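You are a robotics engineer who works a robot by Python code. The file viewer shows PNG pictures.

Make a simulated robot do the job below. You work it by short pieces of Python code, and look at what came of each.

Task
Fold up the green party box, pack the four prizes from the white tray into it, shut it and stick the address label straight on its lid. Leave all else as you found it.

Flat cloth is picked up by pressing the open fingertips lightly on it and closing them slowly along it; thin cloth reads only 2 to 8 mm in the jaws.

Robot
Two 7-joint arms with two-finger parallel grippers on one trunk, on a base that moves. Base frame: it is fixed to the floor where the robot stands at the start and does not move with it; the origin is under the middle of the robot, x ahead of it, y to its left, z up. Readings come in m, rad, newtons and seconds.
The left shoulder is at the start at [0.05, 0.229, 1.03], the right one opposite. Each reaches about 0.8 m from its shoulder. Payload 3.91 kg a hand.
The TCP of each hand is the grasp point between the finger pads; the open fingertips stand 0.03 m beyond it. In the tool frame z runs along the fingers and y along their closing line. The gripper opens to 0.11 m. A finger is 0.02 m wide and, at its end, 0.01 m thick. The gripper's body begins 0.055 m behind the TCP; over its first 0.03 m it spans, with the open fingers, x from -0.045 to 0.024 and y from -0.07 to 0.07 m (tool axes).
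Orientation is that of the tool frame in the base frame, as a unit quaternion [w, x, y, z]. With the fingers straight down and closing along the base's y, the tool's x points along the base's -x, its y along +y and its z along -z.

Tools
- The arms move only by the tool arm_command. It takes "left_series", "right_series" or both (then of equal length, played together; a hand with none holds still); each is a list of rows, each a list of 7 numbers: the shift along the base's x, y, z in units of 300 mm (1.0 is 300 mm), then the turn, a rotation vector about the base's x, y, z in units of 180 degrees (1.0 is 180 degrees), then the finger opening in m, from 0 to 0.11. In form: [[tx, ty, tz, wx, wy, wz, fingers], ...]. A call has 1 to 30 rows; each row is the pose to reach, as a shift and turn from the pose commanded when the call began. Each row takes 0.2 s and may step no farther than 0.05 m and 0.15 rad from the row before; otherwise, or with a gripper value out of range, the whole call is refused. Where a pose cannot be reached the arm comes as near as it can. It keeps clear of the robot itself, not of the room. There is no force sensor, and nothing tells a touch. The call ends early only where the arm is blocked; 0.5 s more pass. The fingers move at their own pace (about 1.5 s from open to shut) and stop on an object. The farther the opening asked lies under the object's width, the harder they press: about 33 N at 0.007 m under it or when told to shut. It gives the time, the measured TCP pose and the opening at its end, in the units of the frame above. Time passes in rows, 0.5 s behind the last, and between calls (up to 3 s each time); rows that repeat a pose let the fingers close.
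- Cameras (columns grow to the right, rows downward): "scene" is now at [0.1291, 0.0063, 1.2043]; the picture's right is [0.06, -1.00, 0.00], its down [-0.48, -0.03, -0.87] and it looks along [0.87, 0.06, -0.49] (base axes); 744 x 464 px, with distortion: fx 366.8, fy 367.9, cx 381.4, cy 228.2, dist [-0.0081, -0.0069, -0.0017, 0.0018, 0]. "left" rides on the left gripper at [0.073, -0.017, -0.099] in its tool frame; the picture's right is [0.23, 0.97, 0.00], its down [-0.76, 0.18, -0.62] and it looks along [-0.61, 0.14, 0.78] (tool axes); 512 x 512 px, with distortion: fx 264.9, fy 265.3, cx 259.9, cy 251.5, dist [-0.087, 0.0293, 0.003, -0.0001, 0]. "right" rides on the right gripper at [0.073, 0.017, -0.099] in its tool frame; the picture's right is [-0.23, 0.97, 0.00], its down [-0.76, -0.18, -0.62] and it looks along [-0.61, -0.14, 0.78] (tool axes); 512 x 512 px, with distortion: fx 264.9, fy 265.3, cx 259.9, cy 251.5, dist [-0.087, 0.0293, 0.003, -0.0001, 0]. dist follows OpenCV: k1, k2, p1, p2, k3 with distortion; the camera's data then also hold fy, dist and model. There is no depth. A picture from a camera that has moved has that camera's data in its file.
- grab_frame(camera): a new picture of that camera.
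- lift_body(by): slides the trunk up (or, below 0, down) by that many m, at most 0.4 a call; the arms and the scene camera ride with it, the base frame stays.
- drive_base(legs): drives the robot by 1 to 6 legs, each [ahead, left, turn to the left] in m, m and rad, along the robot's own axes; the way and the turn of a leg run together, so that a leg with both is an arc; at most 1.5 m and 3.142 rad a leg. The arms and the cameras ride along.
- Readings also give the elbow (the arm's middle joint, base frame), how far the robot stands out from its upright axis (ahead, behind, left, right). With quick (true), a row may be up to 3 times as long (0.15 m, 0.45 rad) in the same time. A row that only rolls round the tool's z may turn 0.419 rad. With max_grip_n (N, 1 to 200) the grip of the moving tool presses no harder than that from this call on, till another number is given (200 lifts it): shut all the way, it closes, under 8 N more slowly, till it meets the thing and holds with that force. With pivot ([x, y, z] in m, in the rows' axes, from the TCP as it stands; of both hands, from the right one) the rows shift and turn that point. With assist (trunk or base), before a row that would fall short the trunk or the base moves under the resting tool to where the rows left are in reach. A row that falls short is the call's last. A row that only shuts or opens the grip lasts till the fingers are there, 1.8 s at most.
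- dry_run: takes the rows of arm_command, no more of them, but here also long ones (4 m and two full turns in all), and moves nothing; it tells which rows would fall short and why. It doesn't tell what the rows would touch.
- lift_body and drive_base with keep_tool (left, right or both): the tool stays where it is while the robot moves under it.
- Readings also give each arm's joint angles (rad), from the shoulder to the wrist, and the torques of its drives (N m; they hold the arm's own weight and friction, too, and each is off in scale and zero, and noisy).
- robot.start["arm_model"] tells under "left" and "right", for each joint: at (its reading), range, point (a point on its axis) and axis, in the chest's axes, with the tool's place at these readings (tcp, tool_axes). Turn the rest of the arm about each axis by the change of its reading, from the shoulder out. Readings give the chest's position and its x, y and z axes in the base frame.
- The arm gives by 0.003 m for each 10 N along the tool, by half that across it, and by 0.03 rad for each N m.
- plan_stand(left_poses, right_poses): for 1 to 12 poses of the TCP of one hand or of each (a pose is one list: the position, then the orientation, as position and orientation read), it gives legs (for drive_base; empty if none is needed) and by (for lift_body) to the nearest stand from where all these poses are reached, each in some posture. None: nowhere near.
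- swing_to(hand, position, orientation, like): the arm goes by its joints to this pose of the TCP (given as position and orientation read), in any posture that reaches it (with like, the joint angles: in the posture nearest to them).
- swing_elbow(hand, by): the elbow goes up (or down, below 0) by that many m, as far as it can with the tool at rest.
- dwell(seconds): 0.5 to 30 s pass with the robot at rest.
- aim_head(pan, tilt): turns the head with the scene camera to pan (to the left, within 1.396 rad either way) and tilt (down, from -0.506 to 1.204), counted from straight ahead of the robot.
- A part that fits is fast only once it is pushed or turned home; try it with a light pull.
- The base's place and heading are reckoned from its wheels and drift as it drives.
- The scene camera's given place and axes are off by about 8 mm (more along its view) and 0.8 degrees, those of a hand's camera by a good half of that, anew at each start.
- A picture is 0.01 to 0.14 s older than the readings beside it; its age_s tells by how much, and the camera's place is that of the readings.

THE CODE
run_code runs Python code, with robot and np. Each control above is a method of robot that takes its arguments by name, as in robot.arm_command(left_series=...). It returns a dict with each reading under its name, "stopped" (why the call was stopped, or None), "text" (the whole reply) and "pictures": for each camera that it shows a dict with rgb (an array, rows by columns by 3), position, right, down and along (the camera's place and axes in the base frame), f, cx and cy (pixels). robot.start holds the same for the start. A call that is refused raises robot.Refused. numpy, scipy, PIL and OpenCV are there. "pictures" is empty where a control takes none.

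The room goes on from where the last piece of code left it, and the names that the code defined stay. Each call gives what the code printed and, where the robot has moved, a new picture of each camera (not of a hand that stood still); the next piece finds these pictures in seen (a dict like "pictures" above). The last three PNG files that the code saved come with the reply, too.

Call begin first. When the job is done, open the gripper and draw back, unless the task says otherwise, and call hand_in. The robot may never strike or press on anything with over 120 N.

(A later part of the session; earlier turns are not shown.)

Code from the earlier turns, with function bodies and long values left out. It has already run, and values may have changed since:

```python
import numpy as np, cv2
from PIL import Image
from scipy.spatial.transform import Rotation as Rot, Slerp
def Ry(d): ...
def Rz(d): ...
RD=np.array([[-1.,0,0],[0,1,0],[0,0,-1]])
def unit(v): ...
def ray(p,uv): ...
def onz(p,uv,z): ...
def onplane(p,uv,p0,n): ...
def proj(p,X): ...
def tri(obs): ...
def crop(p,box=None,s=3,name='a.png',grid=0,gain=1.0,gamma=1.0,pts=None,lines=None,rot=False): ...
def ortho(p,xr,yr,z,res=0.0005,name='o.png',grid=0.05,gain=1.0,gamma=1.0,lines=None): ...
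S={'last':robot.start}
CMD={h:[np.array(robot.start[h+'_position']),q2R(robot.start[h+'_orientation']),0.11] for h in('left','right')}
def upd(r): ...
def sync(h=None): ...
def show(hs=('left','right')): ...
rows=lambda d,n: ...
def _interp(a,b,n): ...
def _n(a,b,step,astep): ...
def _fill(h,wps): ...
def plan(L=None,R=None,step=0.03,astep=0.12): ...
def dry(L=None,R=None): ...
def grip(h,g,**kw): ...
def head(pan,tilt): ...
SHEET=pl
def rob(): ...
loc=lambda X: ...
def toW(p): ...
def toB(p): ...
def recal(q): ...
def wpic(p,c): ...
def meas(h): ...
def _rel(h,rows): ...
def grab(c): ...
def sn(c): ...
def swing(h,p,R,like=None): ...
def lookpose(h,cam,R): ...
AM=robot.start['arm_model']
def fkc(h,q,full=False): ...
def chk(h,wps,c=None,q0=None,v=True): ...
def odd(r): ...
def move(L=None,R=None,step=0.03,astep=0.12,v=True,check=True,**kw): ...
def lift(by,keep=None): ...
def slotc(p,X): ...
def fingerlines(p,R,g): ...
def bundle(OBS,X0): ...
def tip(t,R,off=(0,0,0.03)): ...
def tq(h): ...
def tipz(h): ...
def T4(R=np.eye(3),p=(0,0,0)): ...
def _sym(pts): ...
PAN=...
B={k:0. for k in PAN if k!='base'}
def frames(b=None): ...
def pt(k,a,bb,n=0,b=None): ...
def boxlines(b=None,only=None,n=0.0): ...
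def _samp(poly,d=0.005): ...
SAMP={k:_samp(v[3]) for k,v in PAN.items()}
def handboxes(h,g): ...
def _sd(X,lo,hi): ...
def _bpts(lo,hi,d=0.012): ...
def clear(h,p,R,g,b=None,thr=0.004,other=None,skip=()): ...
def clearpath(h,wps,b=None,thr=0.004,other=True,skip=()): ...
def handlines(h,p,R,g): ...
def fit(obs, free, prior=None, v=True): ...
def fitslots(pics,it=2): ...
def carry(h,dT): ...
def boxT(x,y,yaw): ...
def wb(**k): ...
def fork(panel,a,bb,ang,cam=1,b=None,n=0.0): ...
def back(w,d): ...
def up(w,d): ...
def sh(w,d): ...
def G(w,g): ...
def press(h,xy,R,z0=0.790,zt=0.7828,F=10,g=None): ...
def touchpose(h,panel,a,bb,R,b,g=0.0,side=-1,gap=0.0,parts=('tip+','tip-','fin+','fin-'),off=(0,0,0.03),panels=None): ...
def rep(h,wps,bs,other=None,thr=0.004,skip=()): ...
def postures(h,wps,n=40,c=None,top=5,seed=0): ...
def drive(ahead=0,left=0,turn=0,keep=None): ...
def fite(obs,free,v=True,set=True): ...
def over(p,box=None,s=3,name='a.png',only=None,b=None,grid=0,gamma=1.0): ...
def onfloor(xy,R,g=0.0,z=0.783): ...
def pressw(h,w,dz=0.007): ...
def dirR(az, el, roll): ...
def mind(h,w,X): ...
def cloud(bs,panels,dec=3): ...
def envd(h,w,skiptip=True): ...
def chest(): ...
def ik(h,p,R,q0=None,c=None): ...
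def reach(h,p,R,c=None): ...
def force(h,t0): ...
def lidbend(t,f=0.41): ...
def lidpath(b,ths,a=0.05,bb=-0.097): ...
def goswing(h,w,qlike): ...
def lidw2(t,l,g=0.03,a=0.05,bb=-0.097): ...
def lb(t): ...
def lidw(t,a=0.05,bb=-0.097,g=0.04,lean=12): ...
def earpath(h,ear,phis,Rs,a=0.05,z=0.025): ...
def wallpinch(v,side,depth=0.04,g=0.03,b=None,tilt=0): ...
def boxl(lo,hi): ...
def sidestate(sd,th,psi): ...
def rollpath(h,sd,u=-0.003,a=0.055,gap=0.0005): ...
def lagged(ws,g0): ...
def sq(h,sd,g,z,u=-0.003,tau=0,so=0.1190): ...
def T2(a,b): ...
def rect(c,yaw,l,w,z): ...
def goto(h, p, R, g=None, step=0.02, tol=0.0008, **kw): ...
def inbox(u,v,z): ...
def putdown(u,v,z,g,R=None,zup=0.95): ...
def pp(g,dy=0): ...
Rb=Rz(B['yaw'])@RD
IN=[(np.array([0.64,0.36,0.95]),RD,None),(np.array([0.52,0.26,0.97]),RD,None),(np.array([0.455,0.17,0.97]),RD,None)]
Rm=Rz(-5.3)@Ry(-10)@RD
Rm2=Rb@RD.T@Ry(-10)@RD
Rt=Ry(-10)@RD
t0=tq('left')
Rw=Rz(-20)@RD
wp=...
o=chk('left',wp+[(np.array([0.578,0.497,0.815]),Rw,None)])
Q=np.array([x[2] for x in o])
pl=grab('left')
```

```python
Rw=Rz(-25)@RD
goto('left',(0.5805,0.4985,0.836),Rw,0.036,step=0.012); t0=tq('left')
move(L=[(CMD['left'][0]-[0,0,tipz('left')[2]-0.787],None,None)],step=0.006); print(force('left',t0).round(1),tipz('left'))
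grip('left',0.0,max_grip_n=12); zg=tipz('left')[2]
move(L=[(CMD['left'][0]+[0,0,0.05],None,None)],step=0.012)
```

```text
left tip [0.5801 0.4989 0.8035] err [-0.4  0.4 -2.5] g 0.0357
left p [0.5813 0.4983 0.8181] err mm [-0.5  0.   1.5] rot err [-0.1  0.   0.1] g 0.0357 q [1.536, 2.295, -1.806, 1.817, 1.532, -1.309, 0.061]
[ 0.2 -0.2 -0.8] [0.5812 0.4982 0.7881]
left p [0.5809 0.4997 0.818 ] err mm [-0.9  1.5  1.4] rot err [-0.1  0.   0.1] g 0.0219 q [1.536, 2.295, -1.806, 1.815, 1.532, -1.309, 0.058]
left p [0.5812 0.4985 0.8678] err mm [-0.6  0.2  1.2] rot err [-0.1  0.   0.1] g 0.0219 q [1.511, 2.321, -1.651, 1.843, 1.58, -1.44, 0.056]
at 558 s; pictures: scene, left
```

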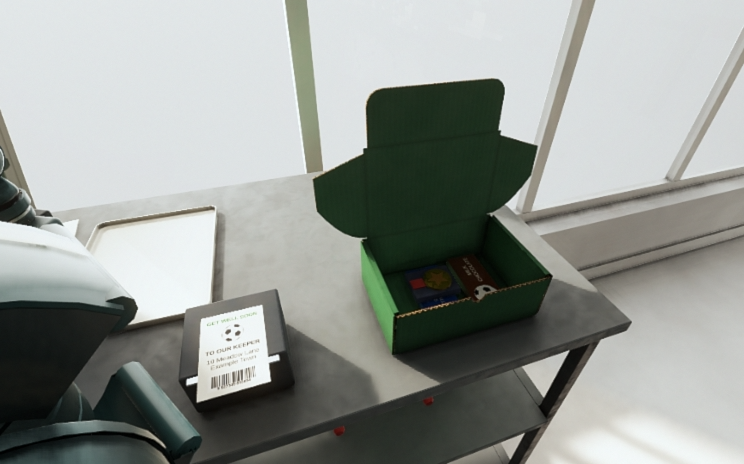

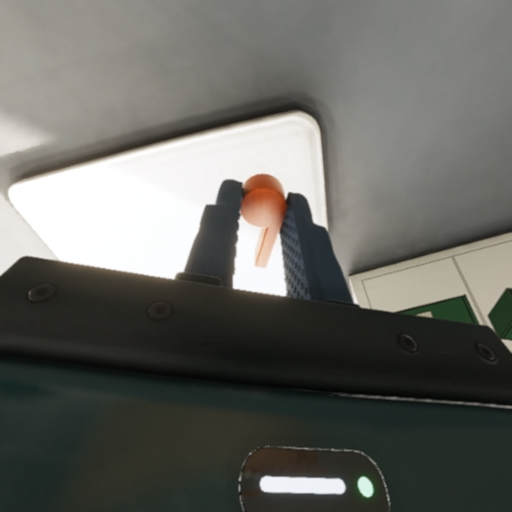

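```python
wp=[(np.array([0.57,0.47,0.95]),Rw,None)]+IN[1:]+[(np.array([0.44,0.03,0.96]),Rb,None),(inbox(-0.041,0.071,0.91),Rb,None)]
chk('left',wp); clearpath('left',[(w[0],w[1],0.032) for w in wp+[(inbox(-0.041,0.071,0.8195),Rb,None)]],thr=0.015)
move(L=wp)
putdown(-0.041,0.071,0.8198,0.031)
move(L=[(np.array([0.46,-0.04,0.97]),Rb,0.11)])
pl=grab('left'); ortho(pl,(0.38,0.56),(-0.18,0.08),0.797,0.0003,'a.png',0.02,gamma=0.7)
```

```text
left worst err mm 0.0 max reach 0.392 q end [ 1.32  0.94 -1.22  1.98  1.49 -1.76  1.97]
left clear: {'tip+:tL': (12.5, 0.9), 'tip+:iL': (12.5, 0.9), 'fin+:tL': (6.5, 0.94), 'fin+:iL': (6.5, 0.94), 'fin+:eFL': (10.2, 0.94), 'fin+:sL': (12.5, 0.94), 'tip+:base': (5.5, 1.0), 'tip-:base': (5.5, 1.0), 'body:front': (13.4, 1.0), 'body:eFL': (10.0, 1.0), 'body:sL': (7.5, 1.0), 'body:tL': (7.5, 1.0), 'body:iL': (7.5, 1.0), 'tip+:table': (9.5, 1.0), 'tip-:table': (9.5, 1.0)}
left p [0.4303 0.0215 0.9124] err mm [-0.4  1.1  2.4] rot err [0.1 0.2 0.1] g 0.0219 q [1.314, 0.948, -1.23, 1.984, 1.489, -1.749, 1.967]
left tip [0.4314 0.0202 0.8036] err [ 0.8 -0.2 -1.2] g 0.0219
left p [0.4316 0.0216 0.8181] err mm [-0.1  1.3 -0.2] rot err [0.1 0.2 0.1] g 0.0219 q [1.138, 0.939, -1.311, 1.939, 1.306, -1.571, 1.93]
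F [-0.1  0.2 -1.4]
left p [0.4316 0.0215 0.8181] err mm [-0.1  1.2 -0.2] rot err [0.1 0.2 0.1] g 0.031 q [1.138, 0.939, -1.311, 1.939, 1.306, -1.571, 1.93]
left p [0.4212 0.0221 0.9523] err mm [-0.5  1.8  2.3] rot err [0.  0.2 0.1] g 0.031 q [1.388, 0.92, -1.176, 1.991, 1.571, -1.84, 2.014]
left p [ 0.4595 -0.0404  0.9702] err mm [-0.5 -0.4  0.2] rot err [0.1 0.3 0.1] g 0.1096 q [1.452, 0.754, -1.185, 1.665, 1.513, -1.881, 1.848]
at 570 s; pictures: scene, left, a.png
```

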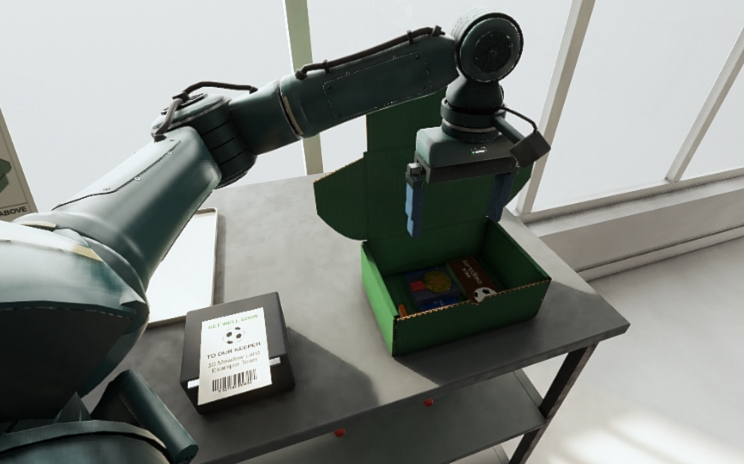

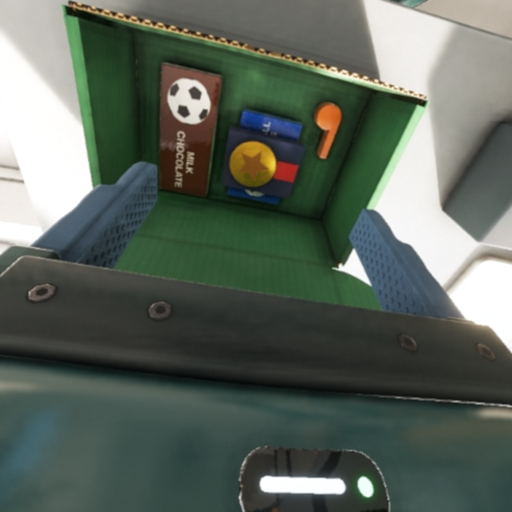

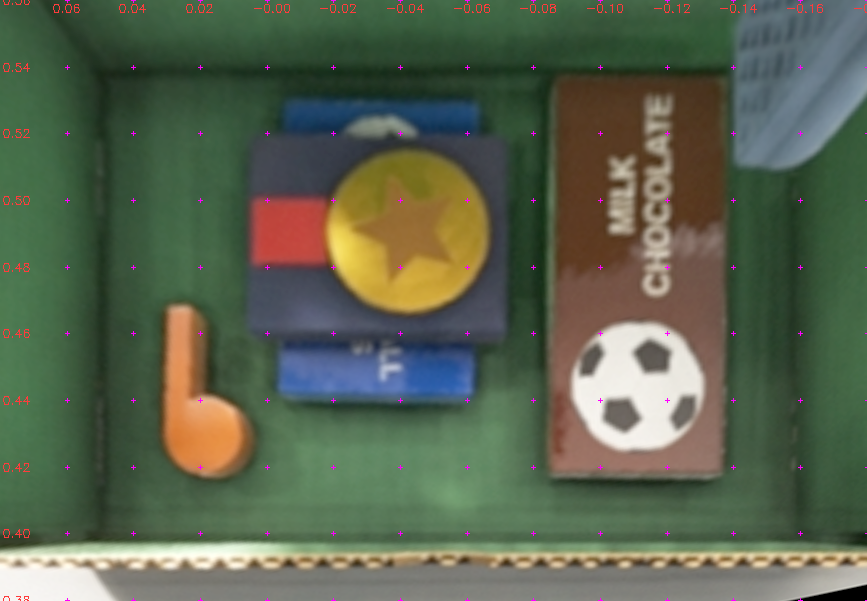

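```python
out=[]
for k,v in list(globals().items()):
    if isinstance(v,dict) and 'rgb' in v and 'cam' in v:
        uv=proj(v,[(0.70,0.77,0.93)])[0]; d=np.linalg.norm(v['position']-np.array([0.7,0.77,0.93]))
        if 0<uv[0]<v['rgb'].shape[1] and 0<uv[1]<v['rgb'].shape[0]: print(k,v['cam'],uv.round(),round(d,2))
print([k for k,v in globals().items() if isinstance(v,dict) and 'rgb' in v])
```

```text
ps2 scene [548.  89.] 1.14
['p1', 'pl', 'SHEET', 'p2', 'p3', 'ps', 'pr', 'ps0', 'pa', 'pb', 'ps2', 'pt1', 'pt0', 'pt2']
at 570 s; pictures: none, as the robot has not moved
```

```python
print(SHEET['rgb'].shape, SHEET.get('position'), SHEET.get('cam')); crop(SHEET,None,3,'a.png',gamma=0.8)
```

```text
(512, 512, 3) [0.7269 0.496  0.9411] None
at 570 s; pictures: a.png
```

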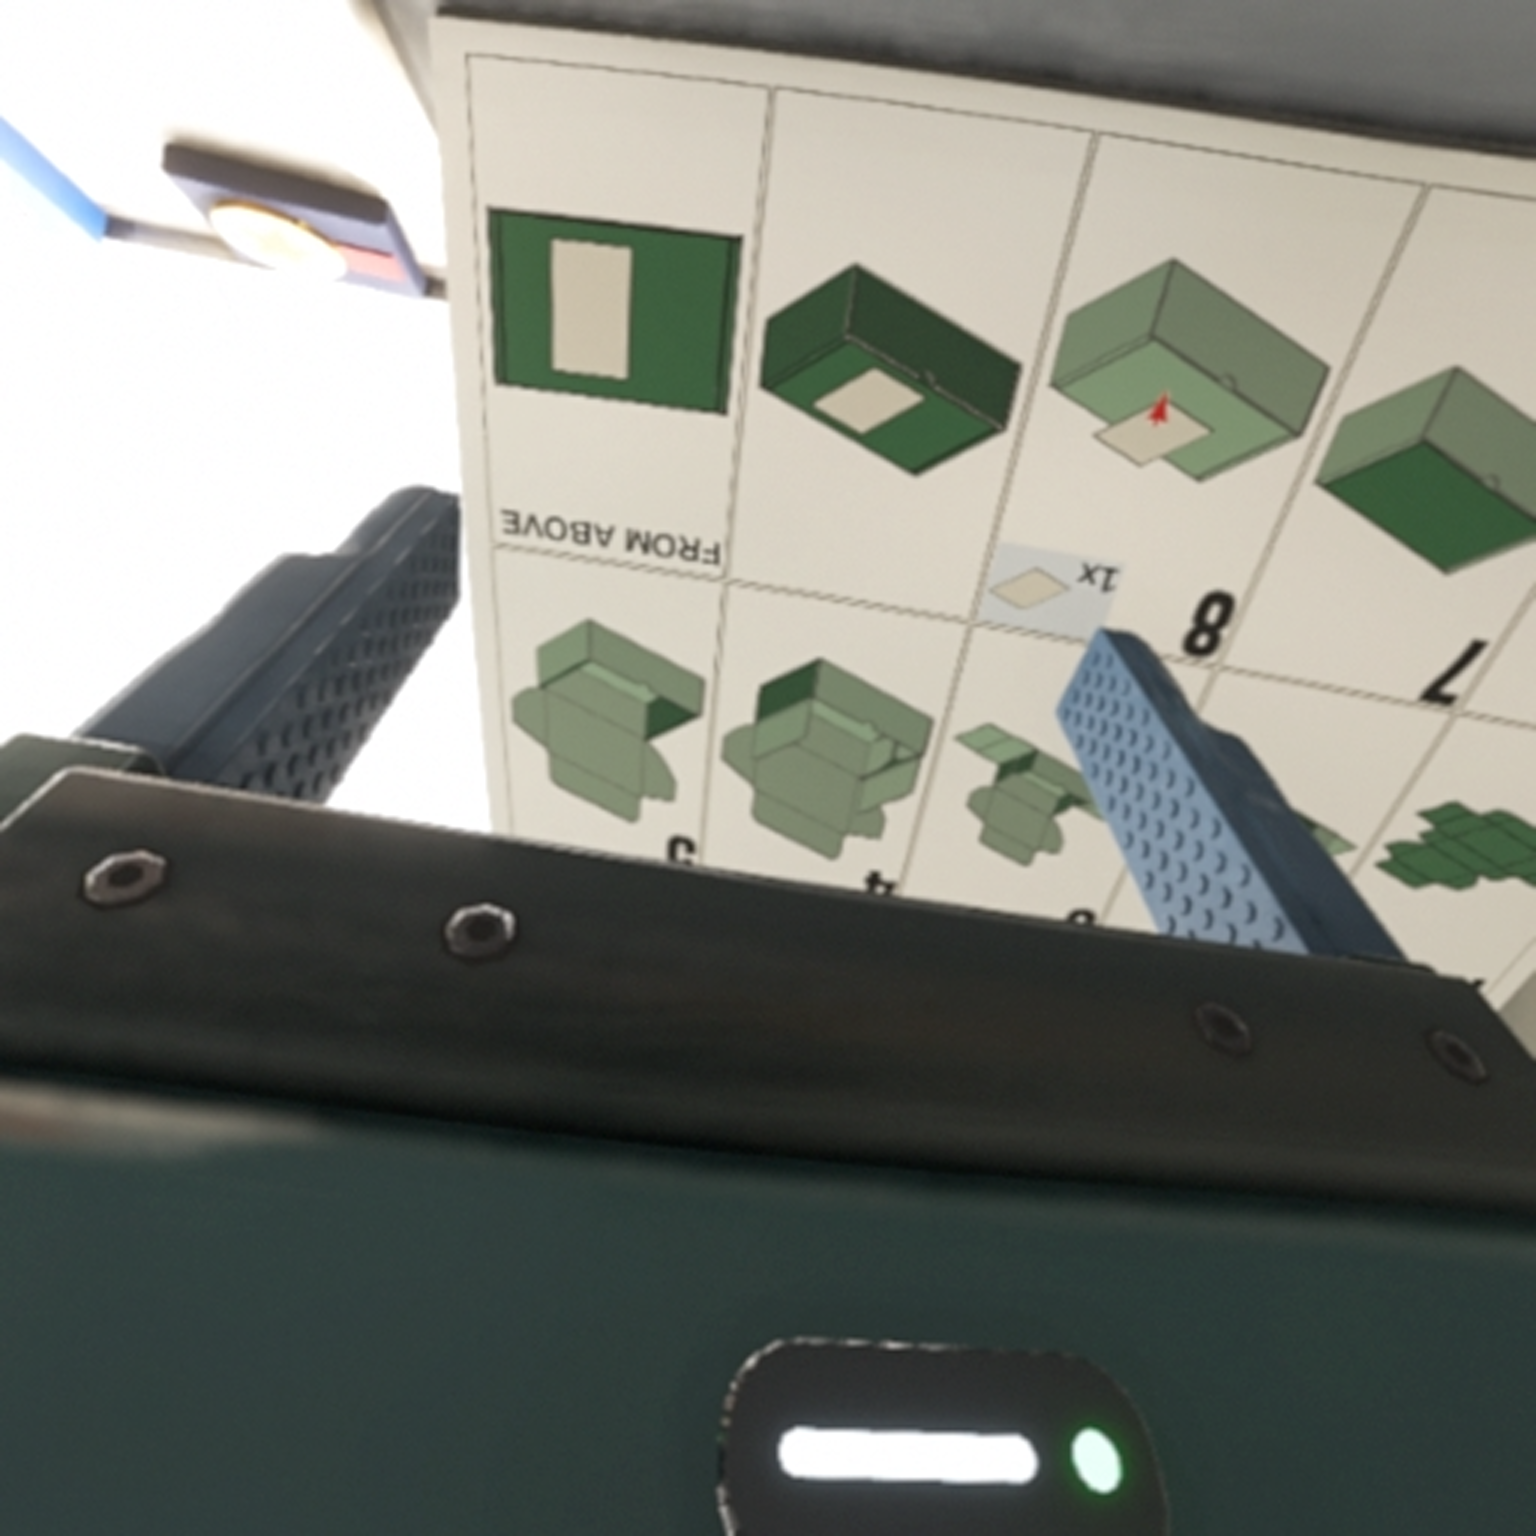

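```python
move(L=[(np.array([0.42,-0.02,1.0]),Rz(-55)@RD,0.04)])
def driveto(x,y,hd=None,keep=None):
    c,Rc=chest(); d=Rc.T@np.array([x-c[0],y-c[1],0]); return drive(d[0],d[1],0,keep=keep)
driveto(-0.07,0.17)
hd=S['last']['robot x, y, heading'][2]-0.128; drive(0,0,-hd)
driveto(-0.06,-0.05)
head(0,0.6); show(); ps=grab('scene'); over(ps,(200,40,560,400),3,'a.png',gamma=0.7,grid=20)
```

```text
left p [ 0.4219 -0.0185  1.0002] err mm [1.9 1.5 0.2] rot err [-0.2 -0.   0.1] g 0.0798 q [1.48, 0.759, -1.129, 1.808, 1.592, -1.951, 1.054]
chest [-0.0707  0.1678  1.0907] heading -0.97
chest [-0.0707  0.1677  1.0908] heading -0.009000000000000008
chest [-0.0613 -0.0477  1.0909] heading -0.012999999999999998
left p [0.3878 0.1455 1.0014] err mm [ 0.   0.  -0.1] rot err [0. 0. 0.] g 0.0394 q [1.478, 0.757, -1.129, 1.808, 1.592, -1.95, 1.052]
right p [ 0.3625 -0.27    0.9712] err mm [0. 0. 0.] rot err [0. 0. 0.] g 0.0496 q [1.785, 0.902, -1.613, 1.918, 1.737, -1.644, 1.011]
at 582 s; pictures: scene, right, left, a.png
```

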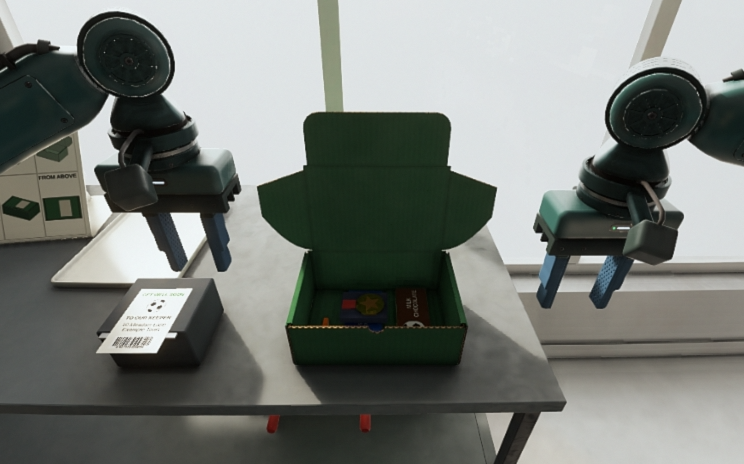

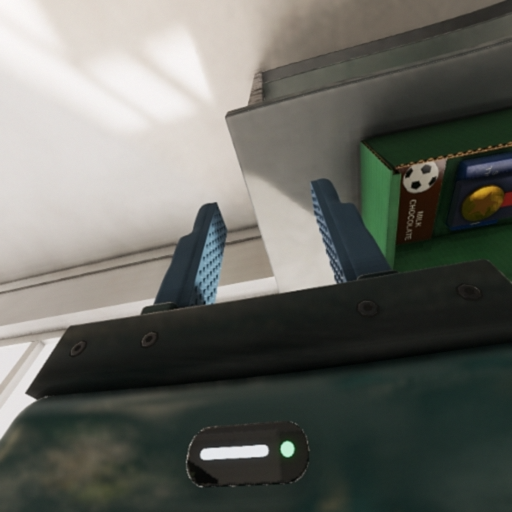

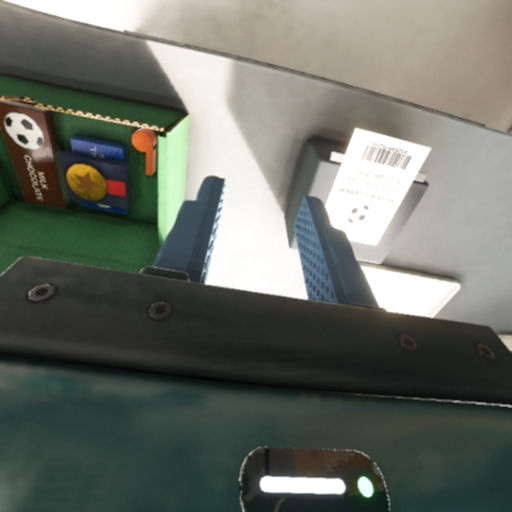

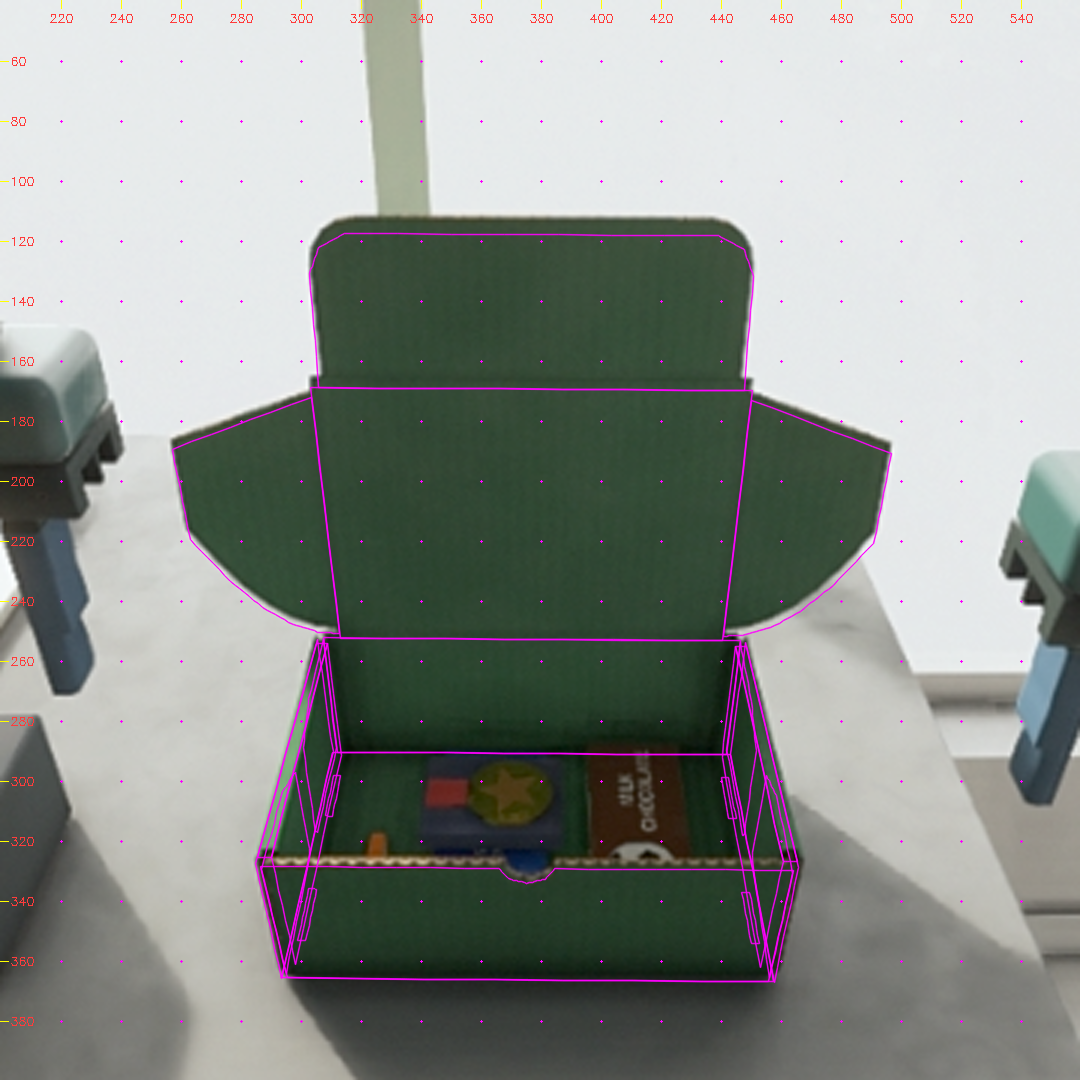

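```python
wR=lookpose('right',(0.35,-0.39,1.09),dirR(60,2,0)); wL=lookpose('left',(0.35,0.29,1.09),dirR(-60,2,0))
for h,w in(('right',wR),('left',wL)):
    print(w[0]); 
    for roll in (0,180):
        az=60 if h=='right' else -60
        ww=lookpose(h,(0.35,-0.39 if h=='right' else 0.29,1.09 if roll==0 else 0.88),dirR(az,2,roll))
        o=chk(h,[G(ww,0.11)]); clearpath(h,[G(ww,0.11)],thr=0.02)
print(np.round(AM['right']['range'],2).T)
```

```text
[ 0.3835 -0.298   1.0136]
right worst err mm 0.1 max reach 0.429 q end [ 0.17  1.37 -0.28  2.01  2.86 -0.58  1.61]
right clear: {}
right worst err mm 0.1 max reach 0.412 q end [ 0.34  1.23 -0.53  1.8   2.84 -0.67 -1.66]
right clear: {}
[0.3835 0.198  1.0136]
left worst err mm 0.1 max reach 0.435 q end [-0.04  1.37 -0.07  2.03  2.86 -0.57  1.61]
left clear: {}
left worst err mm 0.1 max reach 0.405 q end [ 0.22  1.24 -0.41  1.82  2.84 -0.66 -1.67]
left clear: {'cam:label': (-7.9, 1.0), 'cam:printer': (8.6, 1.0)}
[[-1.15 -0.4  -2.57  0.03 -2.86 -2.01 -3.  ]
 [ 2.97  2.57  2.57  2.51  2.86  2.01  3.  ]]
at 582 s; pictures: none, as the robot has not moved
```

```python
wR=lookpose('right',(0.35,-0.33,1.08),Rz(50)@Ry(-58)@RD); wL=lookpose('left',(0.35,0.23,1.08),Rz(-50)@Ry(-58)@RD)
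for h,w in(('right',wR),('left',wL)):
    print(w[0]); o=chk(h,[G(w,0.11)]); clearpath(h,[G(w,0.11)],thr=0.02)
print(clear('left',wL[0],wL[1],0.11,thr=0.03,other=G(wR,0.11)))
```

```text
[ 0.4419 -0.247   1.0894]
right worst err mm 0.1 max reach 0.378 q end [ 1.64  1.17 -1.33  1.94  1.82 -0.84 -0.13]
right clear: {}
[0.4419 0.147  1.0894]
left worst err mm 0.0 max reach 0.400 q end [ 1.19  1.1  -0.77  1.97  1.65 -1.05 -0.06]
left clear: {}
{}
at 582 s; pictures: none, as the robot has not moved
```

```python
move(L=[G(wL,0.11)],R=[G(wR,0.11)])
pl=grab('left'); pr=grab('right'); ps=grab('scene')
over(pl,(60,0,460,300),3.5,'a.png',gamma=0.6,grid=20); over(pr,(60,0,460,300),3.5,'b.png',gamma=0.6,grid=20)
```

```text
left p [0.4409 0.1457 1.0882] err mm [-0.9 -1.3 -1.2] rot err [0.1 0.1 0. ] g 0.11 q [1.196, 1.117, -0.789, 1.976, 1.653, -1.031, -0.063]
right p [ 0.441  -0.2451  1.0904] err mm [-0.8  1.9  1. ] rot err [-0.2 -0.3 -0. ] g 0.11 q [1.613, 1.175, -1.302, 1.955, 1.798, -0.841, -0.112]
at 585 s; pictures: scene, right, left, a.png, b.png
```

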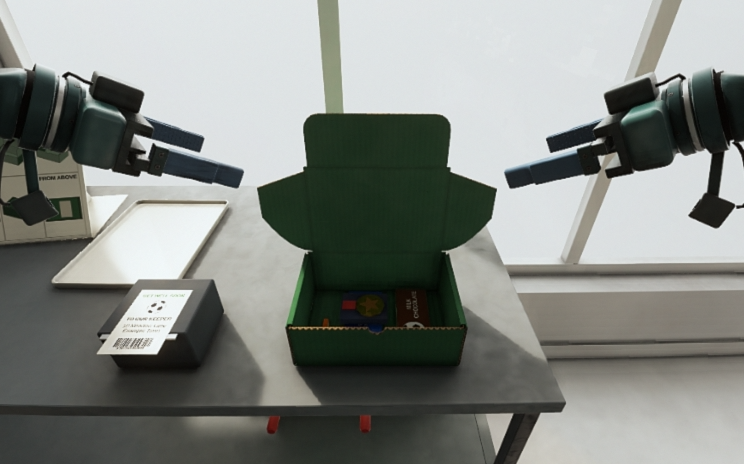

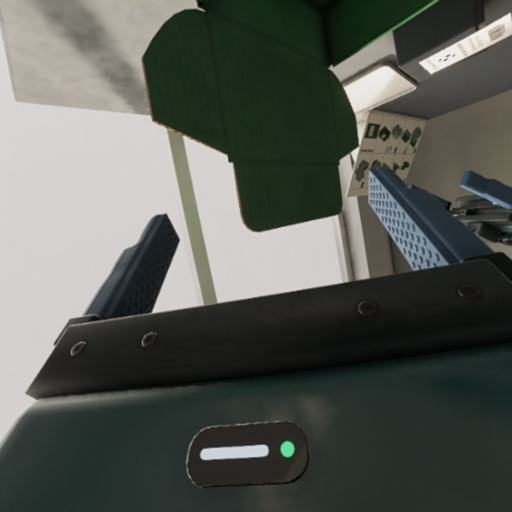

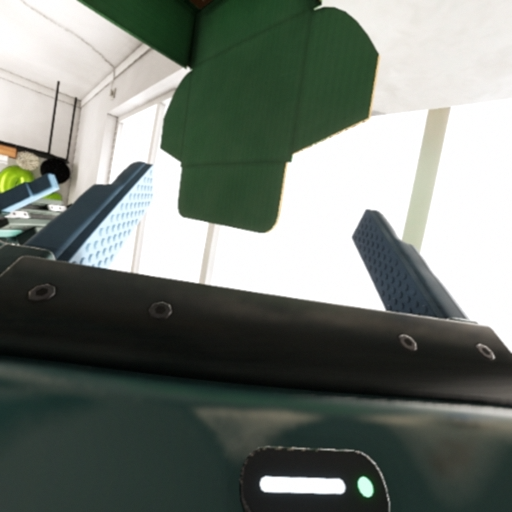

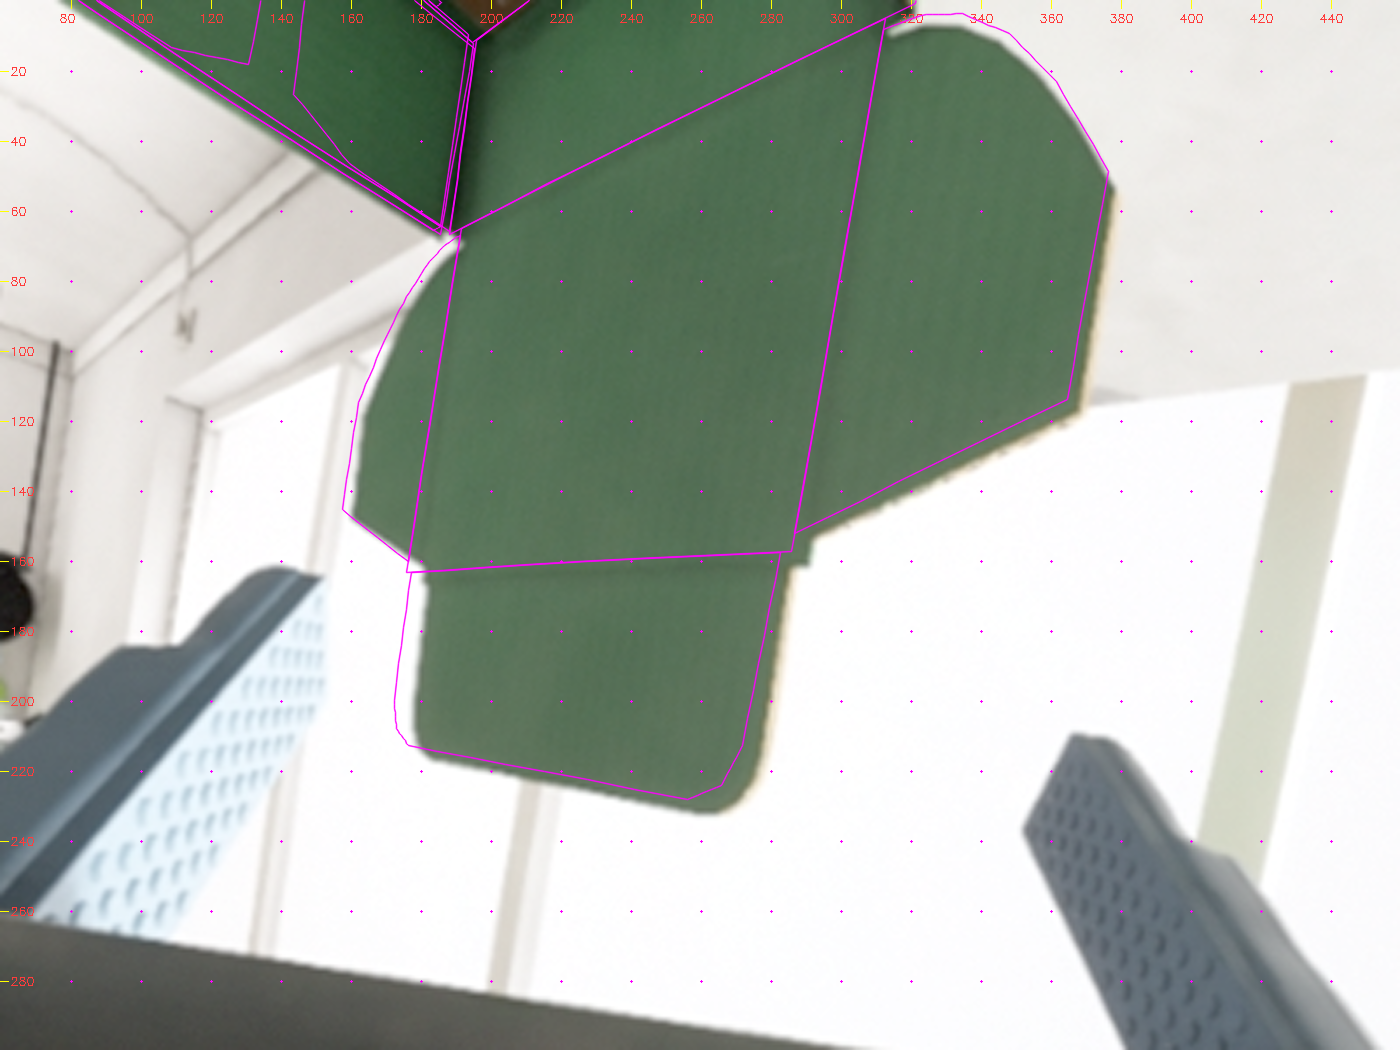

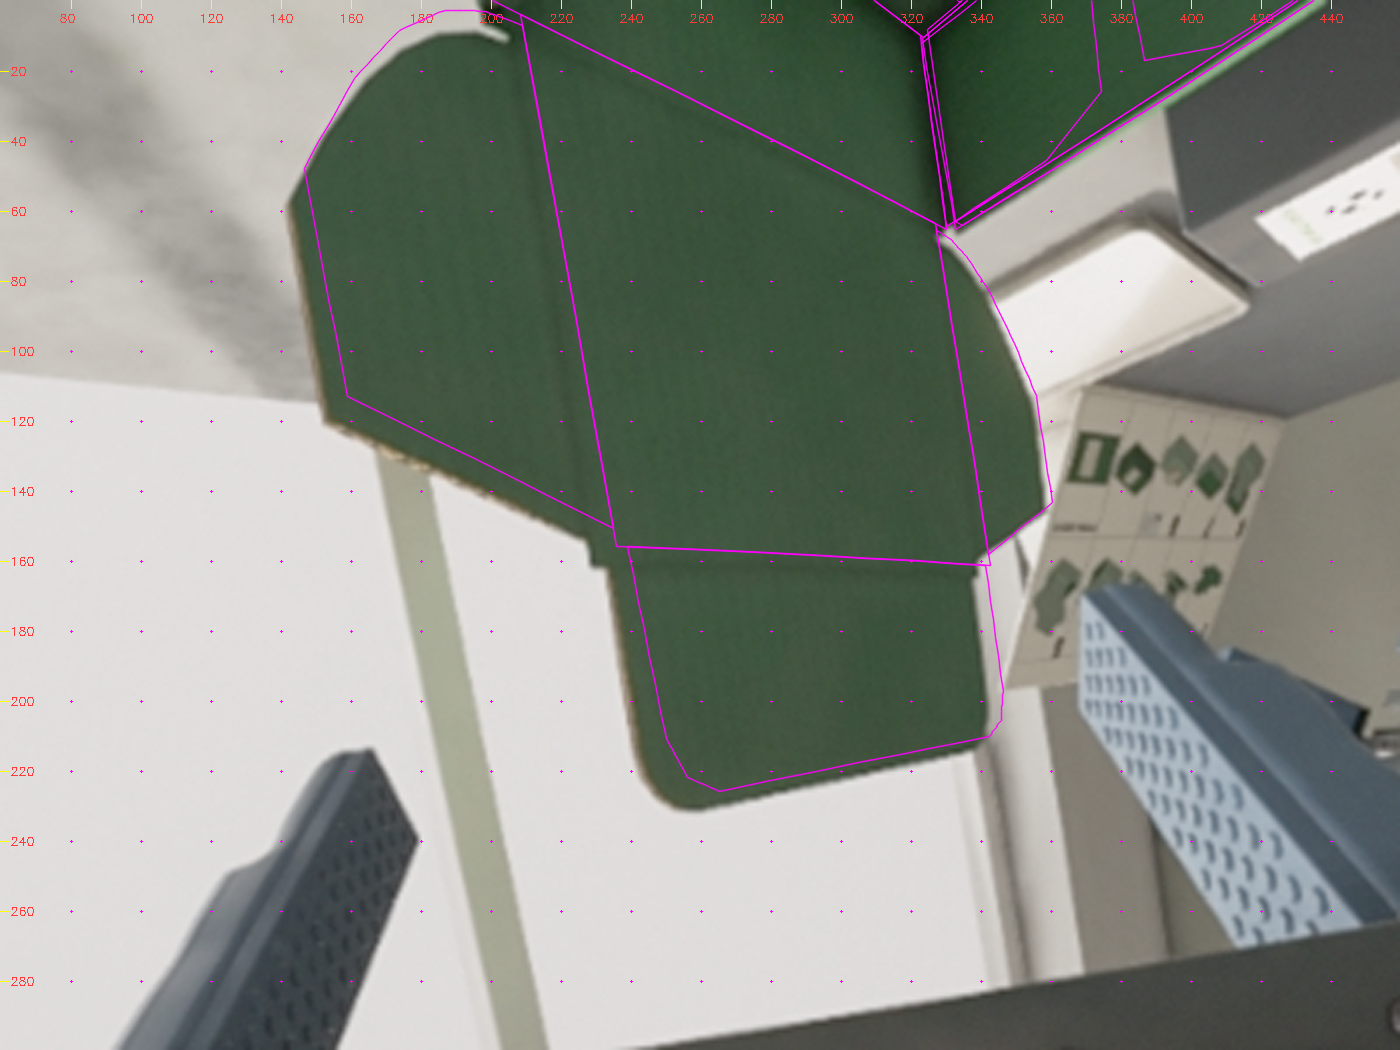

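```python
P={}
for n,a,b in [('lid front L',(290.8,161.3),(338.8,164.5)),('lid front R',(180.5,166.5),(228.7,161.7)),('wing root L top',(292,153.3),(338.7,159.3)),('wing root R top',(180.7,161.3),(227.5,153.8)),
 ('wingL tip top',(368.3,117.5),(358.5,144.3)),('wingR tip top',(160.5,147.3),(153,120.3)),('wingL tip low',(378,54),(355.3,115)),('wingR tip low',(163.5,119),(142.7,58)),
 ('wingL root low',(313.7,9.7),(327.7,68.3)),('wingR root low',(191.7,70),(204.7,11.3))]:
    X,r=tri([(pl,a),(pr,b)]); P[n]=X; print(n,X.round(4),r)
n_=unit(np.cross(P['lid front L']-P['wingR root low'],P['lid front R']-P['wingL root low'])); print(n_)
for p,uv in((pl,[(260,231.8),(190,217.5),(279.5,205),(285,163),(182,168),(178.5,200)]),(pr,[(260,231),(332,214.5),(240,205),(233.8,163),(338,166),(341.5,200)])):
    print(onplane(p,uv,P['lid front L'],n_).round(4))
print(onplane(pl,[(320,7.5),(330,7),(340,9.5),(350,15.5),(360,25.5),(370,40.5)],P['lid front L'],n_).round(4))
```

```text
lid front L [0.5637 0.0544 1.0148] [array([-0. ,  0.7]), array([ 0. , -0.4])]
lid front R [ 0.5642 -0.1588  1.0149] [array([0. , 0.2]), array([-0. , -0.3])]
wing root L top [0.5626 0.0549 1.0071] [array([0. , 0.6]), array([ 0. , -0.4])]
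wing root R top [ 0.5632 -0.1591  1.0072] [array([0. , 0.3]), array([ 0. , -0.4])]
wingL tip top [0.5604 0.1269 0.9802] [array([ 0. , -0.6]), array([-0.1,  0.3])]
wingR tip top [ 0.5602 -0.2311  0.9813] [array([0.1, 0.6]), array([-0. , -1.3])]
wingL tip low [0.5566 0.1266 0.9307] [array([-0. , -0.4]), array([-0.1,  0.2])]
wingR tip low [ 0.5564 -0.2311  0.933 ] [array([0. , 0.1]), array([ 0. , -0.2])]
wingL root low [0.5531 0.0557 0.8703] [array([0.2, 0.8]), array([ 0.2, -0.4])]
wingR root low [ 0.554  -0.1598  0.8698] [array([0.1, 0.1]), array([ 0.1, -0.2])]
[ 0.9974  0.0032 -0.0716]
[[ 0.5691  0.0263  1.0886]
 [ 0.5696 -0.1162  1.0888]
 [ 0.5669  0.048   1.0578]
 [ 0.5638  0.0472  1.0156]
 [ 0.5646 -0.1544  1.0169]
 [ 0.5681 -0.1545  1.0657]]
[[ 0.5698 -0.1302  1.0902]
 [ 0.5692  0.0186  1.0892]
 [ 0.5676 -0.1527  1.0593]
 [ 0.5645 -0.1524  1.0164]
 [ 0.564   0.0512  1.0178]
 [ 0.5677  0.0505  1.0701]]
[[0.5533 0.0623 0.87  ]
 [0.5536 0.0735 0.874 ]
 [0.554  0.0845 0.8805]
 [0.5546 0.0955 0.8897]
 [0.5555 0.1065 0.9018]
 [0.5565 0.1176 0.9174]]
at 585 s; pictures: none, as the robot has not moved
```

```python
WING=[(0,0.005),(0.0077,0.0055),(0.019,0.009),(0.030,0.0155),(0.041,0.0247),(0.052,0.037),(0.063,0.0525),(0.072,0.067),(0.072,0.116),(0,0.1425)]
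PAN['lid']=('back',(0.0825,0),0,_sym([(0,0.1065),(0.150,0.1065)]))
PAN['back']=('base',(0.076,0),0,_sym([(0,0.1145),(0.0825,0.1145)]))
PAN['wR']=('lid',(0,-0.1065),-90,WING); PAN['wL']=('lid',(0,0.1065),90,[(a,-b) for a,b in WING])
PAN['tuck']=('lid',(0.150,0),0,_sym([(0,0.101),(0.056,0.101),(0.065,0.0985),(0.072,0.092),(0.0745,0.082)]))
SAMP.update({k:_samp(v[3]) for k,v in PAN.items()})
B.update(x=0.4725,y=-0.0522,yaw=0.1,back=87,lid=-1.1,front=88.5)
a=over(pl,(120,0,420,250),2.5,None,gamma=0.6); b=over(pr,(120,0,420,250),2.5,None,gamma=0.6); c=over(ps,(230,90,530,380),2.5,None,gamma=0.6)
Image.fromarray(np.hstack([a,b])).save('a.png'); Image.fromarray(c).save('b.png')
# tuck frame: a along tuck, b = +y (left)
print(frames()['tuck'].round(2))
TA=[0,15,30,45,60,75,90,100,108]
for ang in (135,120,105):
  for cam in (1,-1):
    print('ang',ang,'cam',cam)
    bs=[wb(tuck=t) for t in TA]; wps=[G(fork('tuck',0.05,-0.07,ang,cam,b),0.003) for b in bs]
    w={}
    for ww,b in zip(wps,bs):
        for k,d in clear('right',*ww,b,0.01,skip=('tuck',)).items(): w[k]=min(w.get(k,99),d)
    print(w,'reach',[round(reach('right',x[0],x[1]),2) for x in wps[::4]]); postures('right',[back(wps[0],0.05)]+wps,n=16,top=2)
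```

```text
[[ 0.07 -0.   -1.    0.56]
 [ 0.    1.   -0.   -0.05]
 [ 1.    0.    0.07  1.01]
 [ 0.    0.    0.    1.  ]]
ang 135 cam 1
{} reach [np.float64(0.61), np.float64(0.41), np.float64(0.4)]
ang 135 cam -1
{} reach [np.float64(0.61), np.float64(0.41), np.float64(0.4)]
ang 120 cam 1
{} reach [np.float64(0.6), np.float64(0.45), np.float64(0.44)]
margin 0.35 [ 1.76  0.3  -1.66  0.39 -0.42  1.63  1.8 ] -> [ 0.76  0.72 -0.79  1.66 -0.71  0.43 -0.  ] elbow [ 0.28 -0.35  1.15] 0.93
margin 0.35 [ 1.73  0.3  -1.51  0.39 -0.56  1.64  1.83] -> [ 0.72  0.69 -0.73  1.66 -0.81  0.46  0.07] elbow [ 0.29 -0.35  1.14] 0.92
ang 120 cam -1
{} reach [np.float64(0.6), np.float64(0.45), np.float64(0.44)]
margin 0.31 [ 1.66  0.28 -1.11  0.38  2.2  -1.69  1.88] -> [ 0.63  0.59 -0.55  1.66  2.08 -0.56  0.22] elbow [ 0.29 -0.35  1.13] 0.89
margin 0.31 [ 1.65  0.28 -1.05  0.38  2.15 -1.7   1.89] -> [ 0.62  0.57 -0.53  1.66  2.05 -0.58  0.24] elbow [ 0.29 -0.35  1.13] 0.89
ang 105 cam 1
{} reach [np.float64(0.59), np.float64(0.49), np.float64(0.49)]
margin 0.50 [ 1.69  0.43 -1.76  0.54 -0.09  1.5   1.68] -> [ 1.09  0.75 -1.15  1.41 -0.28  0.75 -0.27] elbow [ 0.28 -0.39  1.12] 0.99
margin 0.50 [ 1.67  0.43 -1.67  0.55 -0.17  1.5   1.71] -> [ 1.04  0.74 -1.07  1.41 -0.37  0.76 -0.22] elbow [ 0.28 -0.39  1.12] 0.98
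ang 105 cam -1
{} reach [np.float64(0.59), np.float64(0.49), np.float64(0.49)]
margin 0.42 [ 1.49  0.39 -0.98  0.55  2.35 -1.58  1.86] -> [ 0.76  0.52 -0.53  1.41  2.19 -0.96  0.11] elbow [ 0.28 -0.38  1.08] 0.91
margin 0.39 [ 1.45  0.36 -0.81  0.55  2.19 -1.62  1.89] -> [ 0.72  0.44 -0.41  1.41  2.06 -1.04  0.17] elbow [ 0.28 -0.37  1.07] 0.89
at 585 s; pictures: a.png, b.png
```

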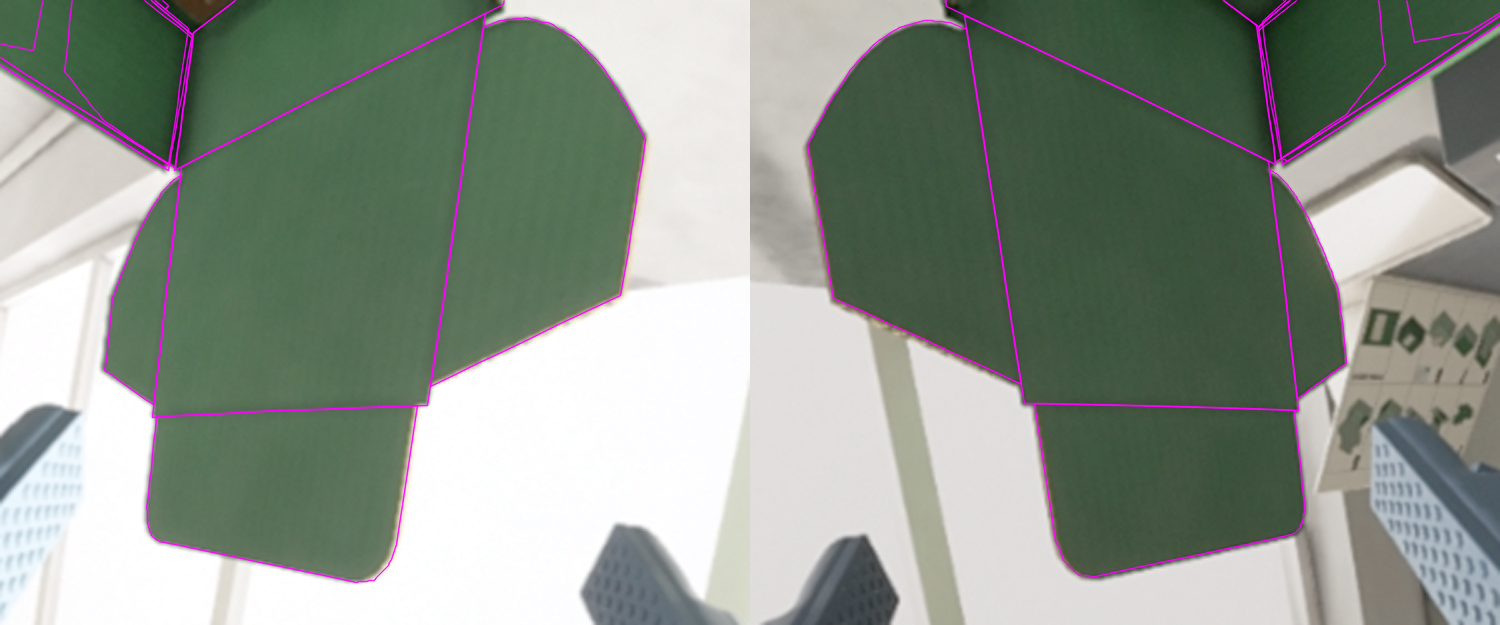

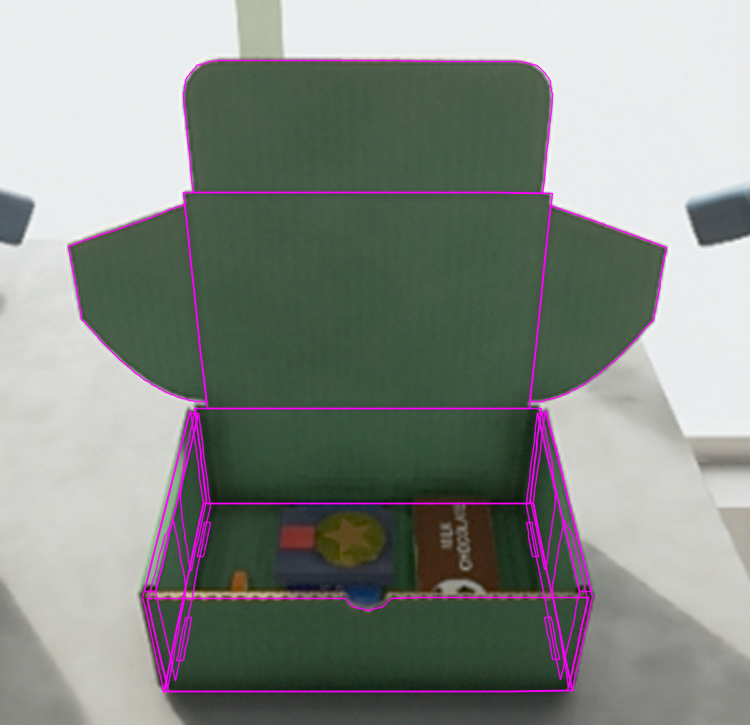

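```python
def worst(h,wps,bs,other=None,thr=0.01,skip=()):
    w={}
    for i,(ww,b) in enumerate(zip(wps,bs)):
        o=other[i] if isinstance(other,list) else other
        for k,d in clear(h,*ww,b,thr,o,skip).items():
            if k not in w or d<w[k][0]: w[k]=(d,i)
    return w
hold=sq('left','L',0.009,0.055,u=-0.045,tau=10)
print(hold[0],hold[1][:,2])
wl=[(np.array([0.40,0.12,1.02]),RD,0.035),G(back(hold,0.06),0.035),G(hold,0.035)]
chk('left',wl); clearpath('left',wl,thr=0.008)
print(worst('left',[hold]*len(bs),bs,thr=0.03,skip=('sL','tL','iL','eFL','eBL')))
tw=[G(fork('tuck',0.05,-0.07,110,-1,b),0.003) for b in bs]
wr=[G(back(tw[0],0.07),0.04),G(tw[0],0.04)]
mid=(np.array([0.47,-0.26,1.09]),slerp(CMD['right'][1],tw[0][1],0.5) if 'slerp' in globals() else Slerp([0,1],Rot.from_matrix([CMD['right'][1],tw[0][1]]))(0.5).as_matrix(),0.04)
o=chk('right',[mid]+wr+tw); Q=np.array([x[2] for x in o]); print(Q.min(0).round(2),Q.max(0).round(2)); clearpath('right',[mid]+wr,thr=0.01)
print(worst('right',tw,bs,hold,0.02,('tuck',)))
print('--- wings')
WA=[(0,-1.1),(24,-1.1),(48,0),(72,0),(95,0),(95,12),(95,24),(93,36),(92,48)]
bw=[wb(tuck=69,wL=a,wR=a,lid=l) for a,l in WA]
for psi in (45,55):
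  WL=[G(fork('wL',0.048,-0.096,180-psi,-1,b),0.003) for b in bw]; WRr=[G(fork('wR',0.048,0.096,180+psi,1,b),0.003) for b in bw]
  print(psi,WL[0][1].round(2),WL[-1][1].round(2))
  for h,W_,O_,sk in(('left',WL,WRr,'wL'),('right',WRr,WL,'wR')):
    print(h,worst(h,W_,bw,O_,0.012,(sk,)),[round(float(reach(h,x[0],x[1])),2) for x in W_]); postures(h,[back(W_[0],0.05)]+W_,n=16,top=3)
```

```text
[0.4273 0.0675 0.8678] [ 0.0003 -0.1736 -0.9848]
left worst err mm 0.0 max reach 0.445 q end [ 1.24  0.61 -1.24  1.64  1.41 -1.57  1.  ]
left clear: {'tip-:tL': (7.8, 0.93), 'tip-:iL': (7.8, 0.93), 'fin-:tL': (7.8, 1.0), 'fin-:iL': (7.8, 1.0)}
{'tip+:front': (21.4, 0), 'fin+:front': (21.6, 0), 'tip-:front': (21.0, 0), 'fin-:front': (20.1, 0), 'wrist:tuck': (21.6, 7)}
right worst err mm 0.1 max reach 0.605 q end [ 0.85  0.69 -0.82  1.5   2.5  -0.69 -0.05]
[ 0.85  0.38 -1.45  0.42  1.83 -1.63 -0.05] [ 1.73  1.15 -0.82  1.91  2.69 -0.63  1.82]
right clear: {}
{}
--- wings
45 [[-0.05  1.   -0.05]
 [ 0.71  0.   -0.71]
 [-0.71 -0.07 -0.71]] [[ 0.   -0.03  1.  ]
 [-0.02  1.    0.03]
 [-1.   -0.02 -0.  ]]
left {'nub:tuck': (9.8, 4)} [0.58, 0.5, 0.42, 0.39, 0.4, 0.35, 0.32, 0.32, 0.34]
margin 0.27 [ 1.51  0.46 -1.02  0.59  1.9  -1.74 -1.29] -> [ 1.13  0.61 -1.83  2.11 -0.57 -1.66  1.82] elbow [0.27 0.3  1.09] 0.98
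margin 0.21 [ 1.46  0.42 -0.81  0.59  1.71 -1.79 -1.28] -> [ 0.9   0.63 -1.58  2.11 -0.68 -1.54  1.66] elbow [0.28 0.3  1.08] 0.93
margin 0.19 [ 1.44  0.4  -0.71  0.59  1.62 -1.82 -1.28] -> [ 0.78  0.63 -1.46  2.11 -0.72 -1.48  1.59] elbow [0.28 0.29 1.07] 0.91
right {'nub:tuck': (9.8, 4)} [0.59, 0.51, 0.43, 0.39, 0.4, 0.36, 0.33, 0.32, 0.34]
margin 0.24 [ 1.55  0.38 -1.03  0.45  1.88 -1.77 -1.37] -> [ 1.12  0.61 -1.81  2.1  -0.58 -1.61  1.81] elbow [ 0.28 -0.38  1.1 ] 0.97
margin 0.20 [ 1.52  0.35 -0.84  0.45  1.7  -1.81 -1.36] -> [ 0.9   0.63 -1.57  2.1  -0.68 -1.5   1.66] elbow [ 0.28 -0.37  1.09] 0.93
margin 0.18 [ 1.5   0.34 -0.74  0.45  1.61 -1.83 -1.36] -> [ 0.78  0.63 -1.44  2.1  -0.72 -1.44  1.59] elbow [ 0.29 -0.37  1.09] 0.91
55 [[-0.04  1.   -0.06]
 [ 0.82  0.   -0.57]
 [-0.57 -0.07 -0.82]] [[-0.17 -0.03  0.98]
 [-0.03  1.    0.02]
 [-0.98 -0.02 -0.17]]
left {'body:tuck': (1.4, 4), 'nub:tuck': (3.9, 4)} [0.58, 0.51, 0.45, 0.42, 0.43, 0.37, 0.33, 0.31, 0.32]
margin 0.24 [ 1.58  0.4  -1.08  0.59  1.78 -1.77 -1.25] -> [ 1.22  0.62 -1.8   2.18 -0.3  -1.64  1.79] elbow [0.28 0.29 1.11] 1.00
margin 0.16 [ 1.51  0.36 -0.79  0.59  1.52 -1.85 -1.24] -> [ 0.88  0.64 -1.45  2.18 -0.44 -1.53  1.53] elbow [0.28 0.28 1.09] 0.93
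margin 0.14 [ 1.5   0.35 -0.75  0.59  1.48 -1.86 -1.24] -> [ 0.83  0.63 -1.39  2.18 -0.46 -1.51  1.49] elbow [0.28 0.27 1.09] 0.92
right {'body:tuck': (1.4, 4), 'nub:tuck': (3.9, 4)} [0.59, 0.52, 0.46, 0.43, 0.43, 0.38, 0.34, 0.31, 0.32]
margin 0.22 [ 1.61  0.33 -1.09  0.46  1.77 -1.79 -1.33] -> [ 1.21  0.63 -1.79  2.17 -0.31 -1.59  1.77] elbow [ 0.29 -0.36  1.12] 1.00
margin 0.16 [ 1.56  0.29 -0.82  0.46  1.52 -1.85 -1.32] -> [ 0.88  0.64 -1.44  2.17 -0.44 -1.49  1.52] elbow [ 0.29 -0.35  1.11] 0.93
margin 0.15 [ 1.56  0.29 -0.78  0.46  1.47 -1.86 -1.32] -> [ 0.83  0.63 -1.39  2.17 -0.45 -1.47  1.48] elbow [ 0.29 -0.35  1.1 ] 0.92
at 585 s; pictures: none, as the robot has not moved
```

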